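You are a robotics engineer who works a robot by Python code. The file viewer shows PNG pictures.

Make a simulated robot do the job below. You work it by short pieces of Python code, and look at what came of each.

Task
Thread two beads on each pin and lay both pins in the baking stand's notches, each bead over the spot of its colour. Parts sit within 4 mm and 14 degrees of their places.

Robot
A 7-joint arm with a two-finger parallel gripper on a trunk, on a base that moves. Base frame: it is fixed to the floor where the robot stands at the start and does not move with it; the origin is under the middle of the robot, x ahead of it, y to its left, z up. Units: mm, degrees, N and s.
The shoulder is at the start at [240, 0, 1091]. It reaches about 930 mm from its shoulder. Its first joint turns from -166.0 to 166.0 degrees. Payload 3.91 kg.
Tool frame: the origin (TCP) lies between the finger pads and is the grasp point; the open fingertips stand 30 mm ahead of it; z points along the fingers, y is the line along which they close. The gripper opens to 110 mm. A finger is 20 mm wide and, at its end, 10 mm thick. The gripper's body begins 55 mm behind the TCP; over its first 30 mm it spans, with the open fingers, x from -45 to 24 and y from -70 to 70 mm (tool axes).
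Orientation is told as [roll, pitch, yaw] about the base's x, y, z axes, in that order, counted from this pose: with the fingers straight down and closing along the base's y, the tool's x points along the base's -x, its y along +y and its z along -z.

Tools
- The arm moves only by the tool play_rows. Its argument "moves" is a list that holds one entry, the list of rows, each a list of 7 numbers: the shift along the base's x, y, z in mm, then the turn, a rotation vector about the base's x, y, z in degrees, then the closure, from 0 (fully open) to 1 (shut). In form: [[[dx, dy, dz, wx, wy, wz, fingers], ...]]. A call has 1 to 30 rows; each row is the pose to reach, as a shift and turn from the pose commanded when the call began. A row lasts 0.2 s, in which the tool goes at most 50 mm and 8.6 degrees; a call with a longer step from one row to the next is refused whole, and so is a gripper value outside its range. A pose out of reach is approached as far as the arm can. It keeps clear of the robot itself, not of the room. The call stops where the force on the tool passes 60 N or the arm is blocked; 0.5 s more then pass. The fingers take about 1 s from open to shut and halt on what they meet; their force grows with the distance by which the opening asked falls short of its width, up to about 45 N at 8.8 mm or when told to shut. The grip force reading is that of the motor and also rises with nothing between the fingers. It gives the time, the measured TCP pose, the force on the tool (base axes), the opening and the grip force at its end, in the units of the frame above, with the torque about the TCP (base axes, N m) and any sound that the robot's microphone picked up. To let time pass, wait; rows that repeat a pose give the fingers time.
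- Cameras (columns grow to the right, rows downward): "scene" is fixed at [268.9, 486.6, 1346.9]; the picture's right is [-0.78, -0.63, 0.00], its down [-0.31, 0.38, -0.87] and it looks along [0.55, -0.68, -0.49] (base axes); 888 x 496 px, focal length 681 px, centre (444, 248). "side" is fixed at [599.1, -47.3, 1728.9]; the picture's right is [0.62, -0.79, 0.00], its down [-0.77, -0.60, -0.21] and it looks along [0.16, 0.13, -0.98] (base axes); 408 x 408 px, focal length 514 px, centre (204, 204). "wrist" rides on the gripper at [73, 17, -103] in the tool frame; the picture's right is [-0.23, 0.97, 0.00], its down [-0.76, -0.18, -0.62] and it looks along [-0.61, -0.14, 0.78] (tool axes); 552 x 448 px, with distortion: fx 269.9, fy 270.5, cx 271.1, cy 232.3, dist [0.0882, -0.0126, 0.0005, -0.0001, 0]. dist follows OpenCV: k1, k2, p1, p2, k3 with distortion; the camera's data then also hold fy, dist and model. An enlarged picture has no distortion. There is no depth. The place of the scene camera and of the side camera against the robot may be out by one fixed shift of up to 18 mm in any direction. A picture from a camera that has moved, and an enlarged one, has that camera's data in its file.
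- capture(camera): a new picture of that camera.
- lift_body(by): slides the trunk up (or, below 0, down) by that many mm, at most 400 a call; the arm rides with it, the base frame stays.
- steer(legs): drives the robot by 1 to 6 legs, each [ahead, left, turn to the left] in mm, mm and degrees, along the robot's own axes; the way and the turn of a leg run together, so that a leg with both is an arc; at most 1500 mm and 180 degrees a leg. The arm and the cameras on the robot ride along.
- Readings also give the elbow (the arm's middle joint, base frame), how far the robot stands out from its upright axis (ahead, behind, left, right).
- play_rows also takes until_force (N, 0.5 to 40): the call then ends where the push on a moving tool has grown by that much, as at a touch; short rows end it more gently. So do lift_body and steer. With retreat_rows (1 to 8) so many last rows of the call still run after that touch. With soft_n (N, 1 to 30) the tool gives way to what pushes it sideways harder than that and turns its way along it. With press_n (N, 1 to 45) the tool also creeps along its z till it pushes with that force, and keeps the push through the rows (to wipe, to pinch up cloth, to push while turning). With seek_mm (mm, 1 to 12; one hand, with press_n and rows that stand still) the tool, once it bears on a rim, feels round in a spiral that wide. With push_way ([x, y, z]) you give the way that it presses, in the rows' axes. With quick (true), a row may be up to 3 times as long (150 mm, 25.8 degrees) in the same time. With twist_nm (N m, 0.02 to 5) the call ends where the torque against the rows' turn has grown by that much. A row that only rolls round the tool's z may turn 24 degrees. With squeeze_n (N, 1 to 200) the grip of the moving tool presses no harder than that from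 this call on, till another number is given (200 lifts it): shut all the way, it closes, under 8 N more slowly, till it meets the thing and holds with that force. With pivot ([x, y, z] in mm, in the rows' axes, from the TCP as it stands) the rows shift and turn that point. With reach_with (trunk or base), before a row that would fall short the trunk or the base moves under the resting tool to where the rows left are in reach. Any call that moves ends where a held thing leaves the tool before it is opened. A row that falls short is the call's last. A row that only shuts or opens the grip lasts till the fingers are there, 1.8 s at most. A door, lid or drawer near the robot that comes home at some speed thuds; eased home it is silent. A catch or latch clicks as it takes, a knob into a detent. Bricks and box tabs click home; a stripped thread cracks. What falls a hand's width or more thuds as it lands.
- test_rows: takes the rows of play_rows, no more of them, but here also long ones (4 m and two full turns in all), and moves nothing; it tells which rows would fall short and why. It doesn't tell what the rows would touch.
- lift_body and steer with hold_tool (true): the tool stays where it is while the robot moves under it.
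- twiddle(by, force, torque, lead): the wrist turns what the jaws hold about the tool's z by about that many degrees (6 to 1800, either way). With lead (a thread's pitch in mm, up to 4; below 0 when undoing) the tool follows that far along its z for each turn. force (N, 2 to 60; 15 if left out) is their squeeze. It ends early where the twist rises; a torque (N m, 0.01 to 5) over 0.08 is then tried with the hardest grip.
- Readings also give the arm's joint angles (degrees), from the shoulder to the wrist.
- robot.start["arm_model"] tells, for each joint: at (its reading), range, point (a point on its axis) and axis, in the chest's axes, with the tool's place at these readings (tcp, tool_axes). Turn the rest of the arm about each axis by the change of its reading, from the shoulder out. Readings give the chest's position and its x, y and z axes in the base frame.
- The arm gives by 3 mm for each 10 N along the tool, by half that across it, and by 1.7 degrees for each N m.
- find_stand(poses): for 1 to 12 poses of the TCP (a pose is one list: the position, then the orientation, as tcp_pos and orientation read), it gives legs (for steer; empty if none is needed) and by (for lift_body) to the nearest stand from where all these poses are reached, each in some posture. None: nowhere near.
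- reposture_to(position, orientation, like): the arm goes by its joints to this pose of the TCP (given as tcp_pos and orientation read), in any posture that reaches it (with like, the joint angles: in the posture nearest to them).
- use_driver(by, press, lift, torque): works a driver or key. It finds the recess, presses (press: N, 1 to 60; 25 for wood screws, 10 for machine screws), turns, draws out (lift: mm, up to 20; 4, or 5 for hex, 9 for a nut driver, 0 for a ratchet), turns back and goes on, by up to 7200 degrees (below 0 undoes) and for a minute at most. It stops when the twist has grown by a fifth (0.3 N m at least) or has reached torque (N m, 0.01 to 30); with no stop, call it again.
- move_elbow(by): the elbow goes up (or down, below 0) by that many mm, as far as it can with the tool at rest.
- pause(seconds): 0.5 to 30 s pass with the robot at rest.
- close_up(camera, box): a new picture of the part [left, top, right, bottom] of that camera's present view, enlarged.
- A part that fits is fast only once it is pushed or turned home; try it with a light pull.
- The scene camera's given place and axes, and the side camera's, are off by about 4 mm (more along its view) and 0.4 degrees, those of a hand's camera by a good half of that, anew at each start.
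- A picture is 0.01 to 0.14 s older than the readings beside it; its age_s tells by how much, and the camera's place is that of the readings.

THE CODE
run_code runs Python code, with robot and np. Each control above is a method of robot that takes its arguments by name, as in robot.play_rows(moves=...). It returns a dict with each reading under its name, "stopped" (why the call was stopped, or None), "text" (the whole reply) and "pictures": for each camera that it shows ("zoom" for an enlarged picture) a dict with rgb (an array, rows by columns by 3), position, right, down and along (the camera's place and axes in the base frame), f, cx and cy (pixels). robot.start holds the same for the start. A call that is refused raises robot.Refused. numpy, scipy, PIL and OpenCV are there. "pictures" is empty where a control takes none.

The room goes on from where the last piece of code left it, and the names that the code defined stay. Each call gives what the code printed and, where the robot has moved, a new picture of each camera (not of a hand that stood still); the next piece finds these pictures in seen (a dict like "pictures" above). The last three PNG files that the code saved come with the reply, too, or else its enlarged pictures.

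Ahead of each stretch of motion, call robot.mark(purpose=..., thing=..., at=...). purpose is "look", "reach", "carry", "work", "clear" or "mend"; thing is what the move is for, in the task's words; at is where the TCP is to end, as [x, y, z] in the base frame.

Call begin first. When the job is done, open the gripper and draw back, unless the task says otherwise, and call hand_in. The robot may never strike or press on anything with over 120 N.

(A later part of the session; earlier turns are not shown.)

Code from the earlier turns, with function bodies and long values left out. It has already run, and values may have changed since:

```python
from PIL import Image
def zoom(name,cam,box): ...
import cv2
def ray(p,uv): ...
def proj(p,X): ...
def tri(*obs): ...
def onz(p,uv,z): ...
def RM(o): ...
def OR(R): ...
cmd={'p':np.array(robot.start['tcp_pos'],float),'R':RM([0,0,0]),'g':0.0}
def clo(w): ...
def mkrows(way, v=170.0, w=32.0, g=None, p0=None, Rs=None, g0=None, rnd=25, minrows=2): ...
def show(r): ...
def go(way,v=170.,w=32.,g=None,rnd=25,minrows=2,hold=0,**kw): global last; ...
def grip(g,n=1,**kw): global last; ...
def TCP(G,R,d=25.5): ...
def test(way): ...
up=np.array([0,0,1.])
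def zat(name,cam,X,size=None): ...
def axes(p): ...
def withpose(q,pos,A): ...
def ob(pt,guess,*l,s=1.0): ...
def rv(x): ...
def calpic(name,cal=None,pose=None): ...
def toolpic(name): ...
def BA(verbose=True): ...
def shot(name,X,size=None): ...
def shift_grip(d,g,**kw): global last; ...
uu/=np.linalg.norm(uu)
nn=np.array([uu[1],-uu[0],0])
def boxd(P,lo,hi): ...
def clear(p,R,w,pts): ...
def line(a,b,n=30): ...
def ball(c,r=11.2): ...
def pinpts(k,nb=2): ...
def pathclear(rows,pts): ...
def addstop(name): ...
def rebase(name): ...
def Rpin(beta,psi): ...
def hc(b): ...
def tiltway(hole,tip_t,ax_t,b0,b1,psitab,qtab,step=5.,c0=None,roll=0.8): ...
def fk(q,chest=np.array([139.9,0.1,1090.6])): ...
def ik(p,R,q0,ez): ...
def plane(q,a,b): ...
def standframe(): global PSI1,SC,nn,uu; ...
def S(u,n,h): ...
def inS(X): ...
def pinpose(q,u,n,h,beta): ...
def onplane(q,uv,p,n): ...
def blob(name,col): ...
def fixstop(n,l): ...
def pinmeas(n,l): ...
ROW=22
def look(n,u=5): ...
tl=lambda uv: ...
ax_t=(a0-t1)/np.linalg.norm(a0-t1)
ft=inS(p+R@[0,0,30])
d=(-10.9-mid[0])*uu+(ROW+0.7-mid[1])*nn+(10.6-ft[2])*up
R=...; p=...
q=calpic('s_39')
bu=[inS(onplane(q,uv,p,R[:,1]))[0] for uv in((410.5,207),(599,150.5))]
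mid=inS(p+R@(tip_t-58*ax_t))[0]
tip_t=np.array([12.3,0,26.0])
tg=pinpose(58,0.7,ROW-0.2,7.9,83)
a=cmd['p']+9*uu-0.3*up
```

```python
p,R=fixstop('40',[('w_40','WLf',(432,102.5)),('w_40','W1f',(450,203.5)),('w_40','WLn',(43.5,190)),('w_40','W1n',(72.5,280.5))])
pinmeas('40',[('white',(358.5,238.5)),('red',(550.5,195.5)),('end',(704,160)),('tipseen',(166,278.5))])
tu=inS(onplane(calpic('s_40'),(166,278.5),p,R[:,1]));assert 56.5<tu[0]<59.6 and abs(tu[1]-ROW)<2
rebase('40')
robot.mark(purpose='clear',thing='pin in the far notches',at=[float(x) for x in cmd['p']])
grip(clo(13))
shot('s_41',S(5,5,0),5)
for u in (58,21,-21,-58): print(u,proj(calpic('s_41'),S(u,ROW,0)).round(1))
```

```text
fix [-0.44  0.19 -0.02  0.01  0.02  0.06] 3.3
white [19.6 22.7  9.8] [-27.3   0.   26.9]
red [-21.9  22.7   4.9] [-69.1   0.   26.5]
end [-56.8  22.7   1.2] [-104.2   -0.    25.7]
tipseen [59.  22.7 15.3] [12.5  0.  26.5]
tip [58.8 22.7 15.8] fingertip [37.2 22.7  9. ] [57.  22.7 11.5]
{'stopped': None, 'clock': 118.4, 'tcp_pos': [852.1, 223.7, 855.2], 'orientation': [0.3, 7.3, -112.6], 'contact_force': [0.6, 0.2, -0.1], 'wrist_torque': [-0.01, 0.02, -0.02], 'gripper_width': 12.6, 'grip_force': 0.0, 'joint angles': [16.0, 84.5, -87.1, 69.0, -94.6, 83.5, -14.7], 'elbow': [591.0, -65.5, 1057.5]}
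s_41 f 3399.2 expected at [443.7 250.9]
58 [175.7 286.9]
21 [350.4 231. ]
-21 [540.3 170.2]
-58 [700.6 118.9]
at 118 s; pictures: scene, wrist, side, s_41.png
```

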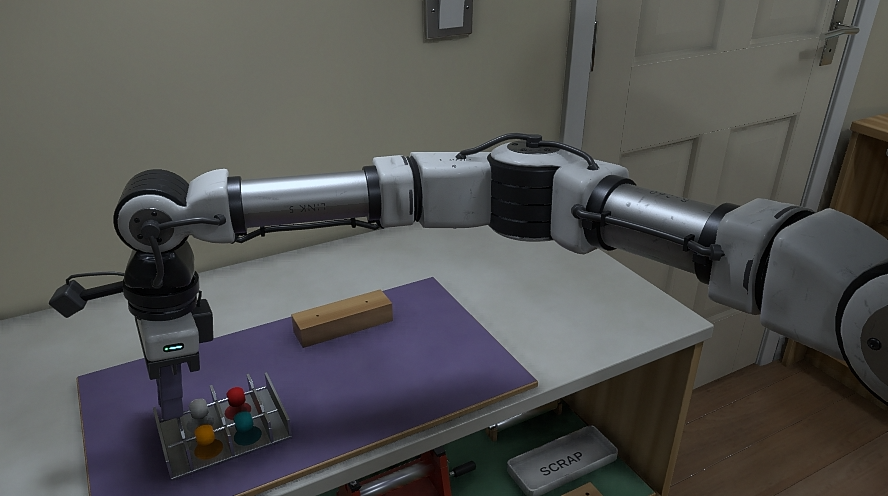

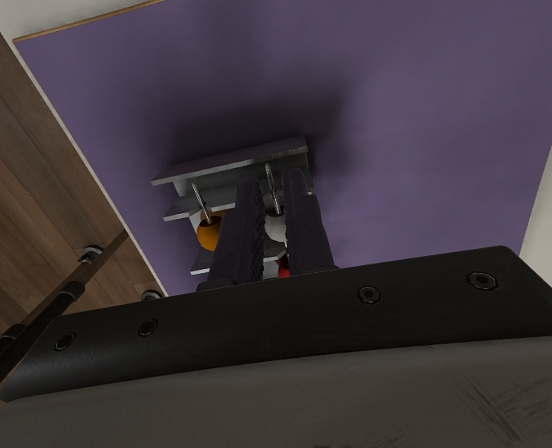

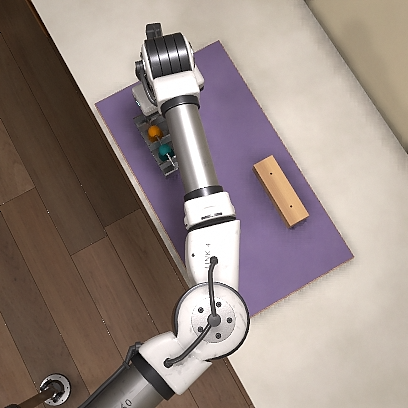

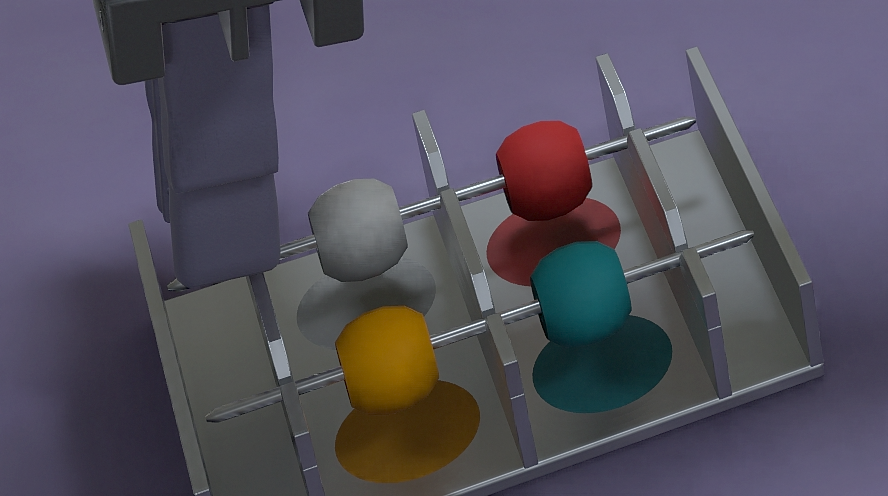

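```python
Rf=RM([0,0,-112]);tg=np.array([730.,40,1000])
robot.mark(purpose='clear',thing='baking stand',at=[float(x) for x in tg])
rows=mkrows([(cmd['p']+70*up,cmd['R']),(tg,Rf)],v=130,rnd=22)
for k,row in enumerate(rows): row[6]=float(cmd['g']*np.clip(1-(k-2)/7,0,1))
r=robot.play_rows(moves=[rows]);last=r;show(r);cmd['p']=tg;cmd['R']=Rf;cmd['g']=0.
addstop('42')
shot('s_42',S(0,0,-3),5);q=shot('d_42',S(0,0,0),4.6)
im=q['rgb'].copy();im=cv2.resize(im,None,fx=2.5,fy=2.5,interpolation=cv2.INTER_CUBIC)
for n in(-22,22):
    for u in(58,21,-21,-58):
        c=(proj(calpic('d_42'),S(u,n,0))+.5)*2.5;cv2.drawMarker(im,(int(c[0]),int(c[1])),(0,255,0),cv2.MARKER_CROSS,14,1)
        print(u,n,proj(calpic('s_42'),S(u,n,0)).round(1),c.round(0))
Image.fromarray(im).save('d_42.png')
```

```text
{'stopped': None, 'clock': 121.7, 'tcp_pos': [729.0, 39.0, 998.2], 'orientation': [-0.1, 0.2, -111.9], 'contact_force': [-0.5, 0.2, 0.1], 'wrist_torque': [0.02, -0.01, 0.0], 'gripper_width': 110.0, 'grip_force': 0.0, 'joint angles': [47.4, 96.6, -78.8, 102.9, -80.8, 99.2, -11.2], 'elbow': [507.0, -238.7, 1139.5]}
42 read [729.0, 39.0, 998.2] cam [729.9  41.3 998.2] cmd [ 730.   40. 1000.] [  -0.14    0.26 -111.87]
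s_42 f 3399.2 expected at [443.8 247.6]
d_42 f 2354.4 expected at [201.8 203.2]
58 -22 [179.2 398.8] [211. 284.]
21 -22 [361.3 337.4] [318. 471.]
-21 -22 [559.  270.9] [441. 686.]
-58 -22 [725.5 214.8] [552. 879.]
58 22 [145.8 267. ] [448. 161.]
21 22 [320.5 211.1] [556. 346.]
-21 22 [510.4 150.3] [680. 559.]
-58 22 [670.7  99. ] [792. 750.]
at 122 s; pictures: scene, wrist, side, s_42.png, d_42.png
```

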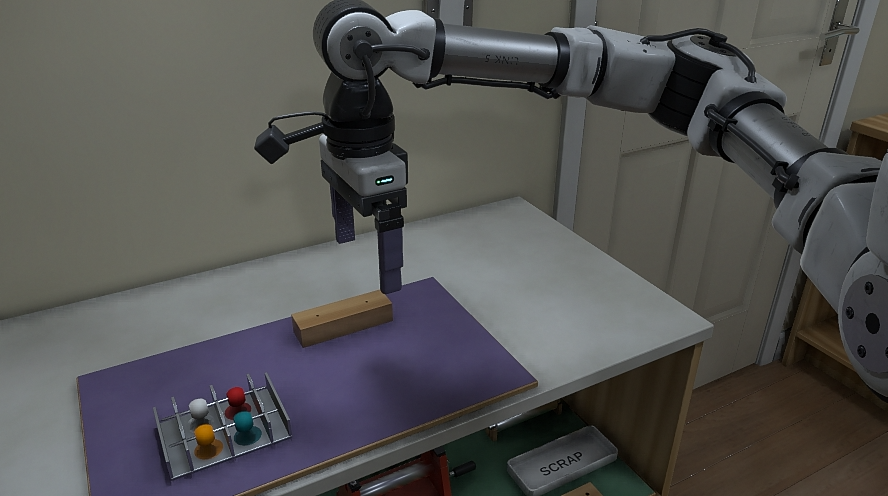

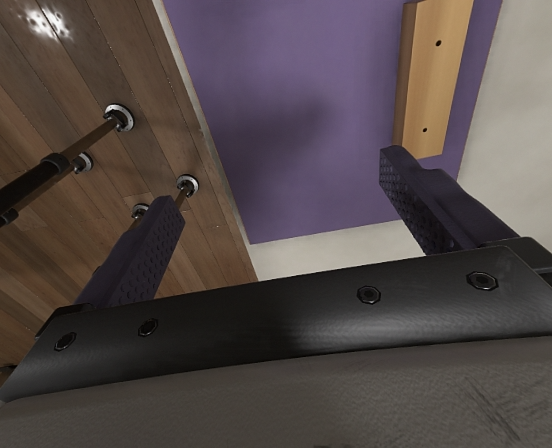

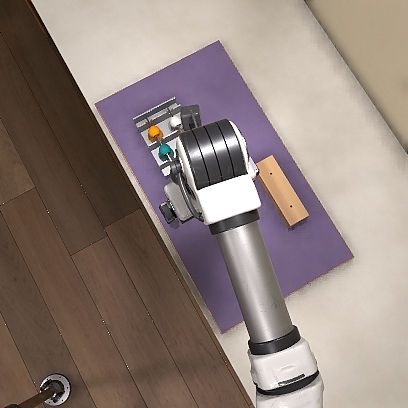

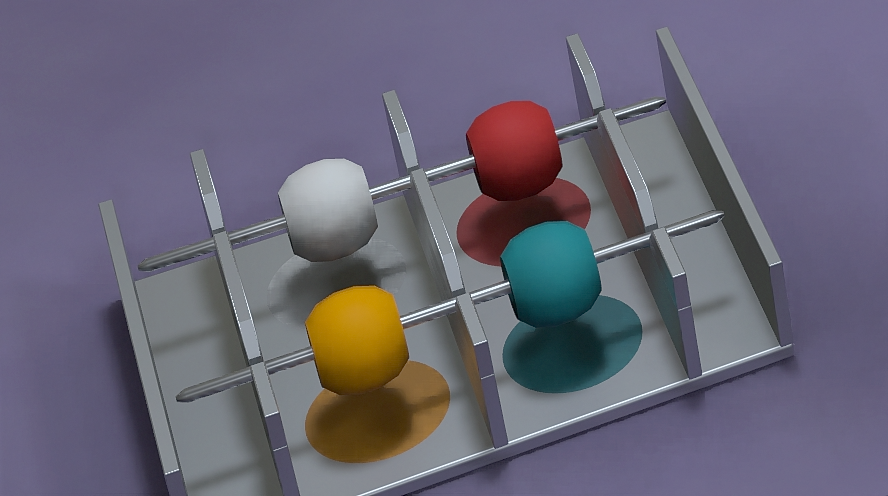

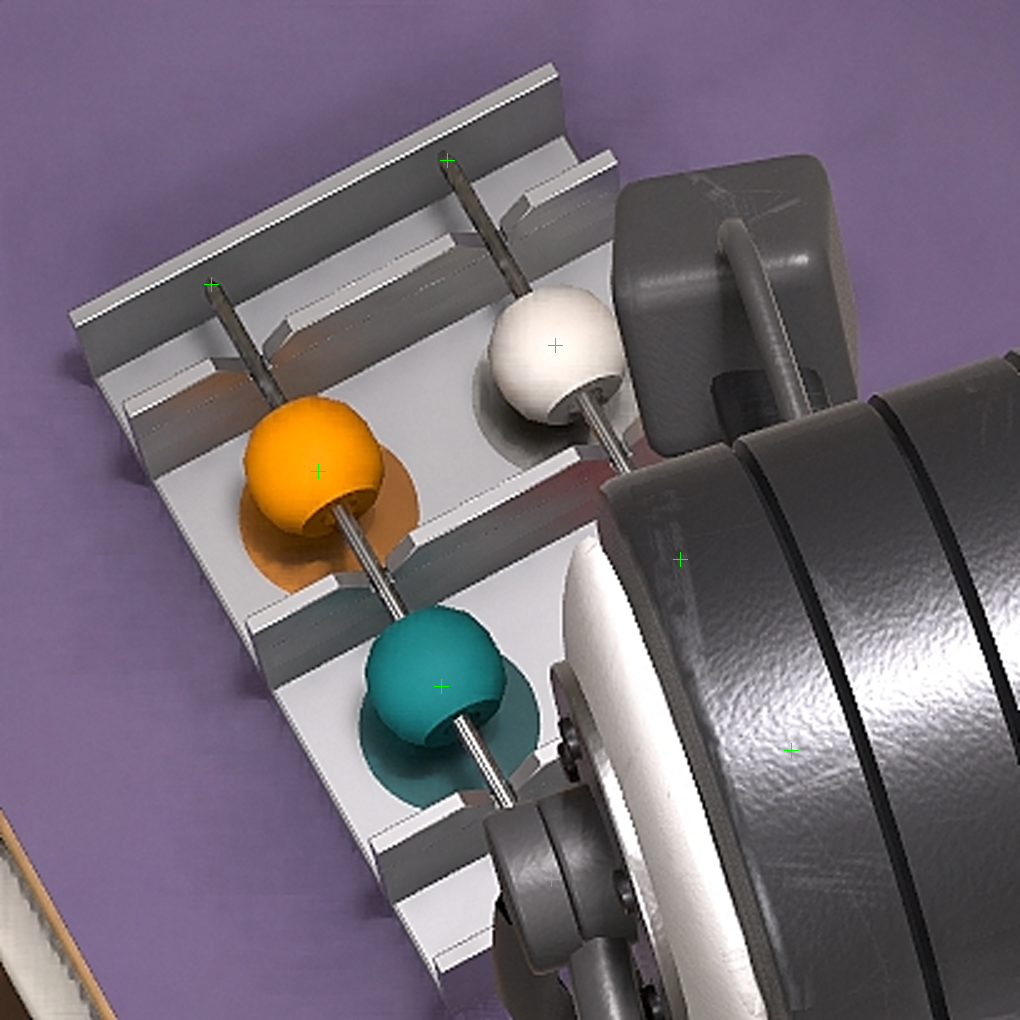

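```python
qs,qd=calpic('s_42'),calpic('d_42')
for k,a,b,t in[('orange',(357.5,339.5),(314,466),(21,-22)),('teal',(551,274),(436,676),(-21,-22)),('white',(328,210),(558,354),(21,22)),('near pin end',(177,399),(209,279),(58,-22)),('far pin end',(138.5,267),(442,152),(58,22))]:
    X,e=tri((qs,a),(qd,np.array(b)/2.5-.5));print(k,(inS(X)-[*t,0]).round(1),e)
for k,a,t in[('red',(514.5,150.5),(-21,22)),('near pin other end',(724,215),(-58,-22)),('far pin other end',(665.5,101.5),(-58,22))]:
    print(k,(inS(onplane(qs,a,S(0,t[1],0),nn))-[*t,0]).round(1))
```

```text
orange [ 0.9 -0.2  0.1] [0.1, 0.1]
teal [ 1.8  0.  -0.1] [0.1, 0.1]
white [-1.5 -0.4  0. ] [0.1, 0.1]
near pin end [0.6 0.1 0.3] [0.2, 0.2]
far pin end [ 1.4 -0.2  0.8] [0.0, 0.0]
red [-0.9  0.  -0.4]
near pin other end [0.3 0.  0.1]
far pin other end [ 1.3  0.  -0.2]
at 122 s; pictures: none, as the robot has not moved
```

Request:
hand_in()

```text
Handed in.
```

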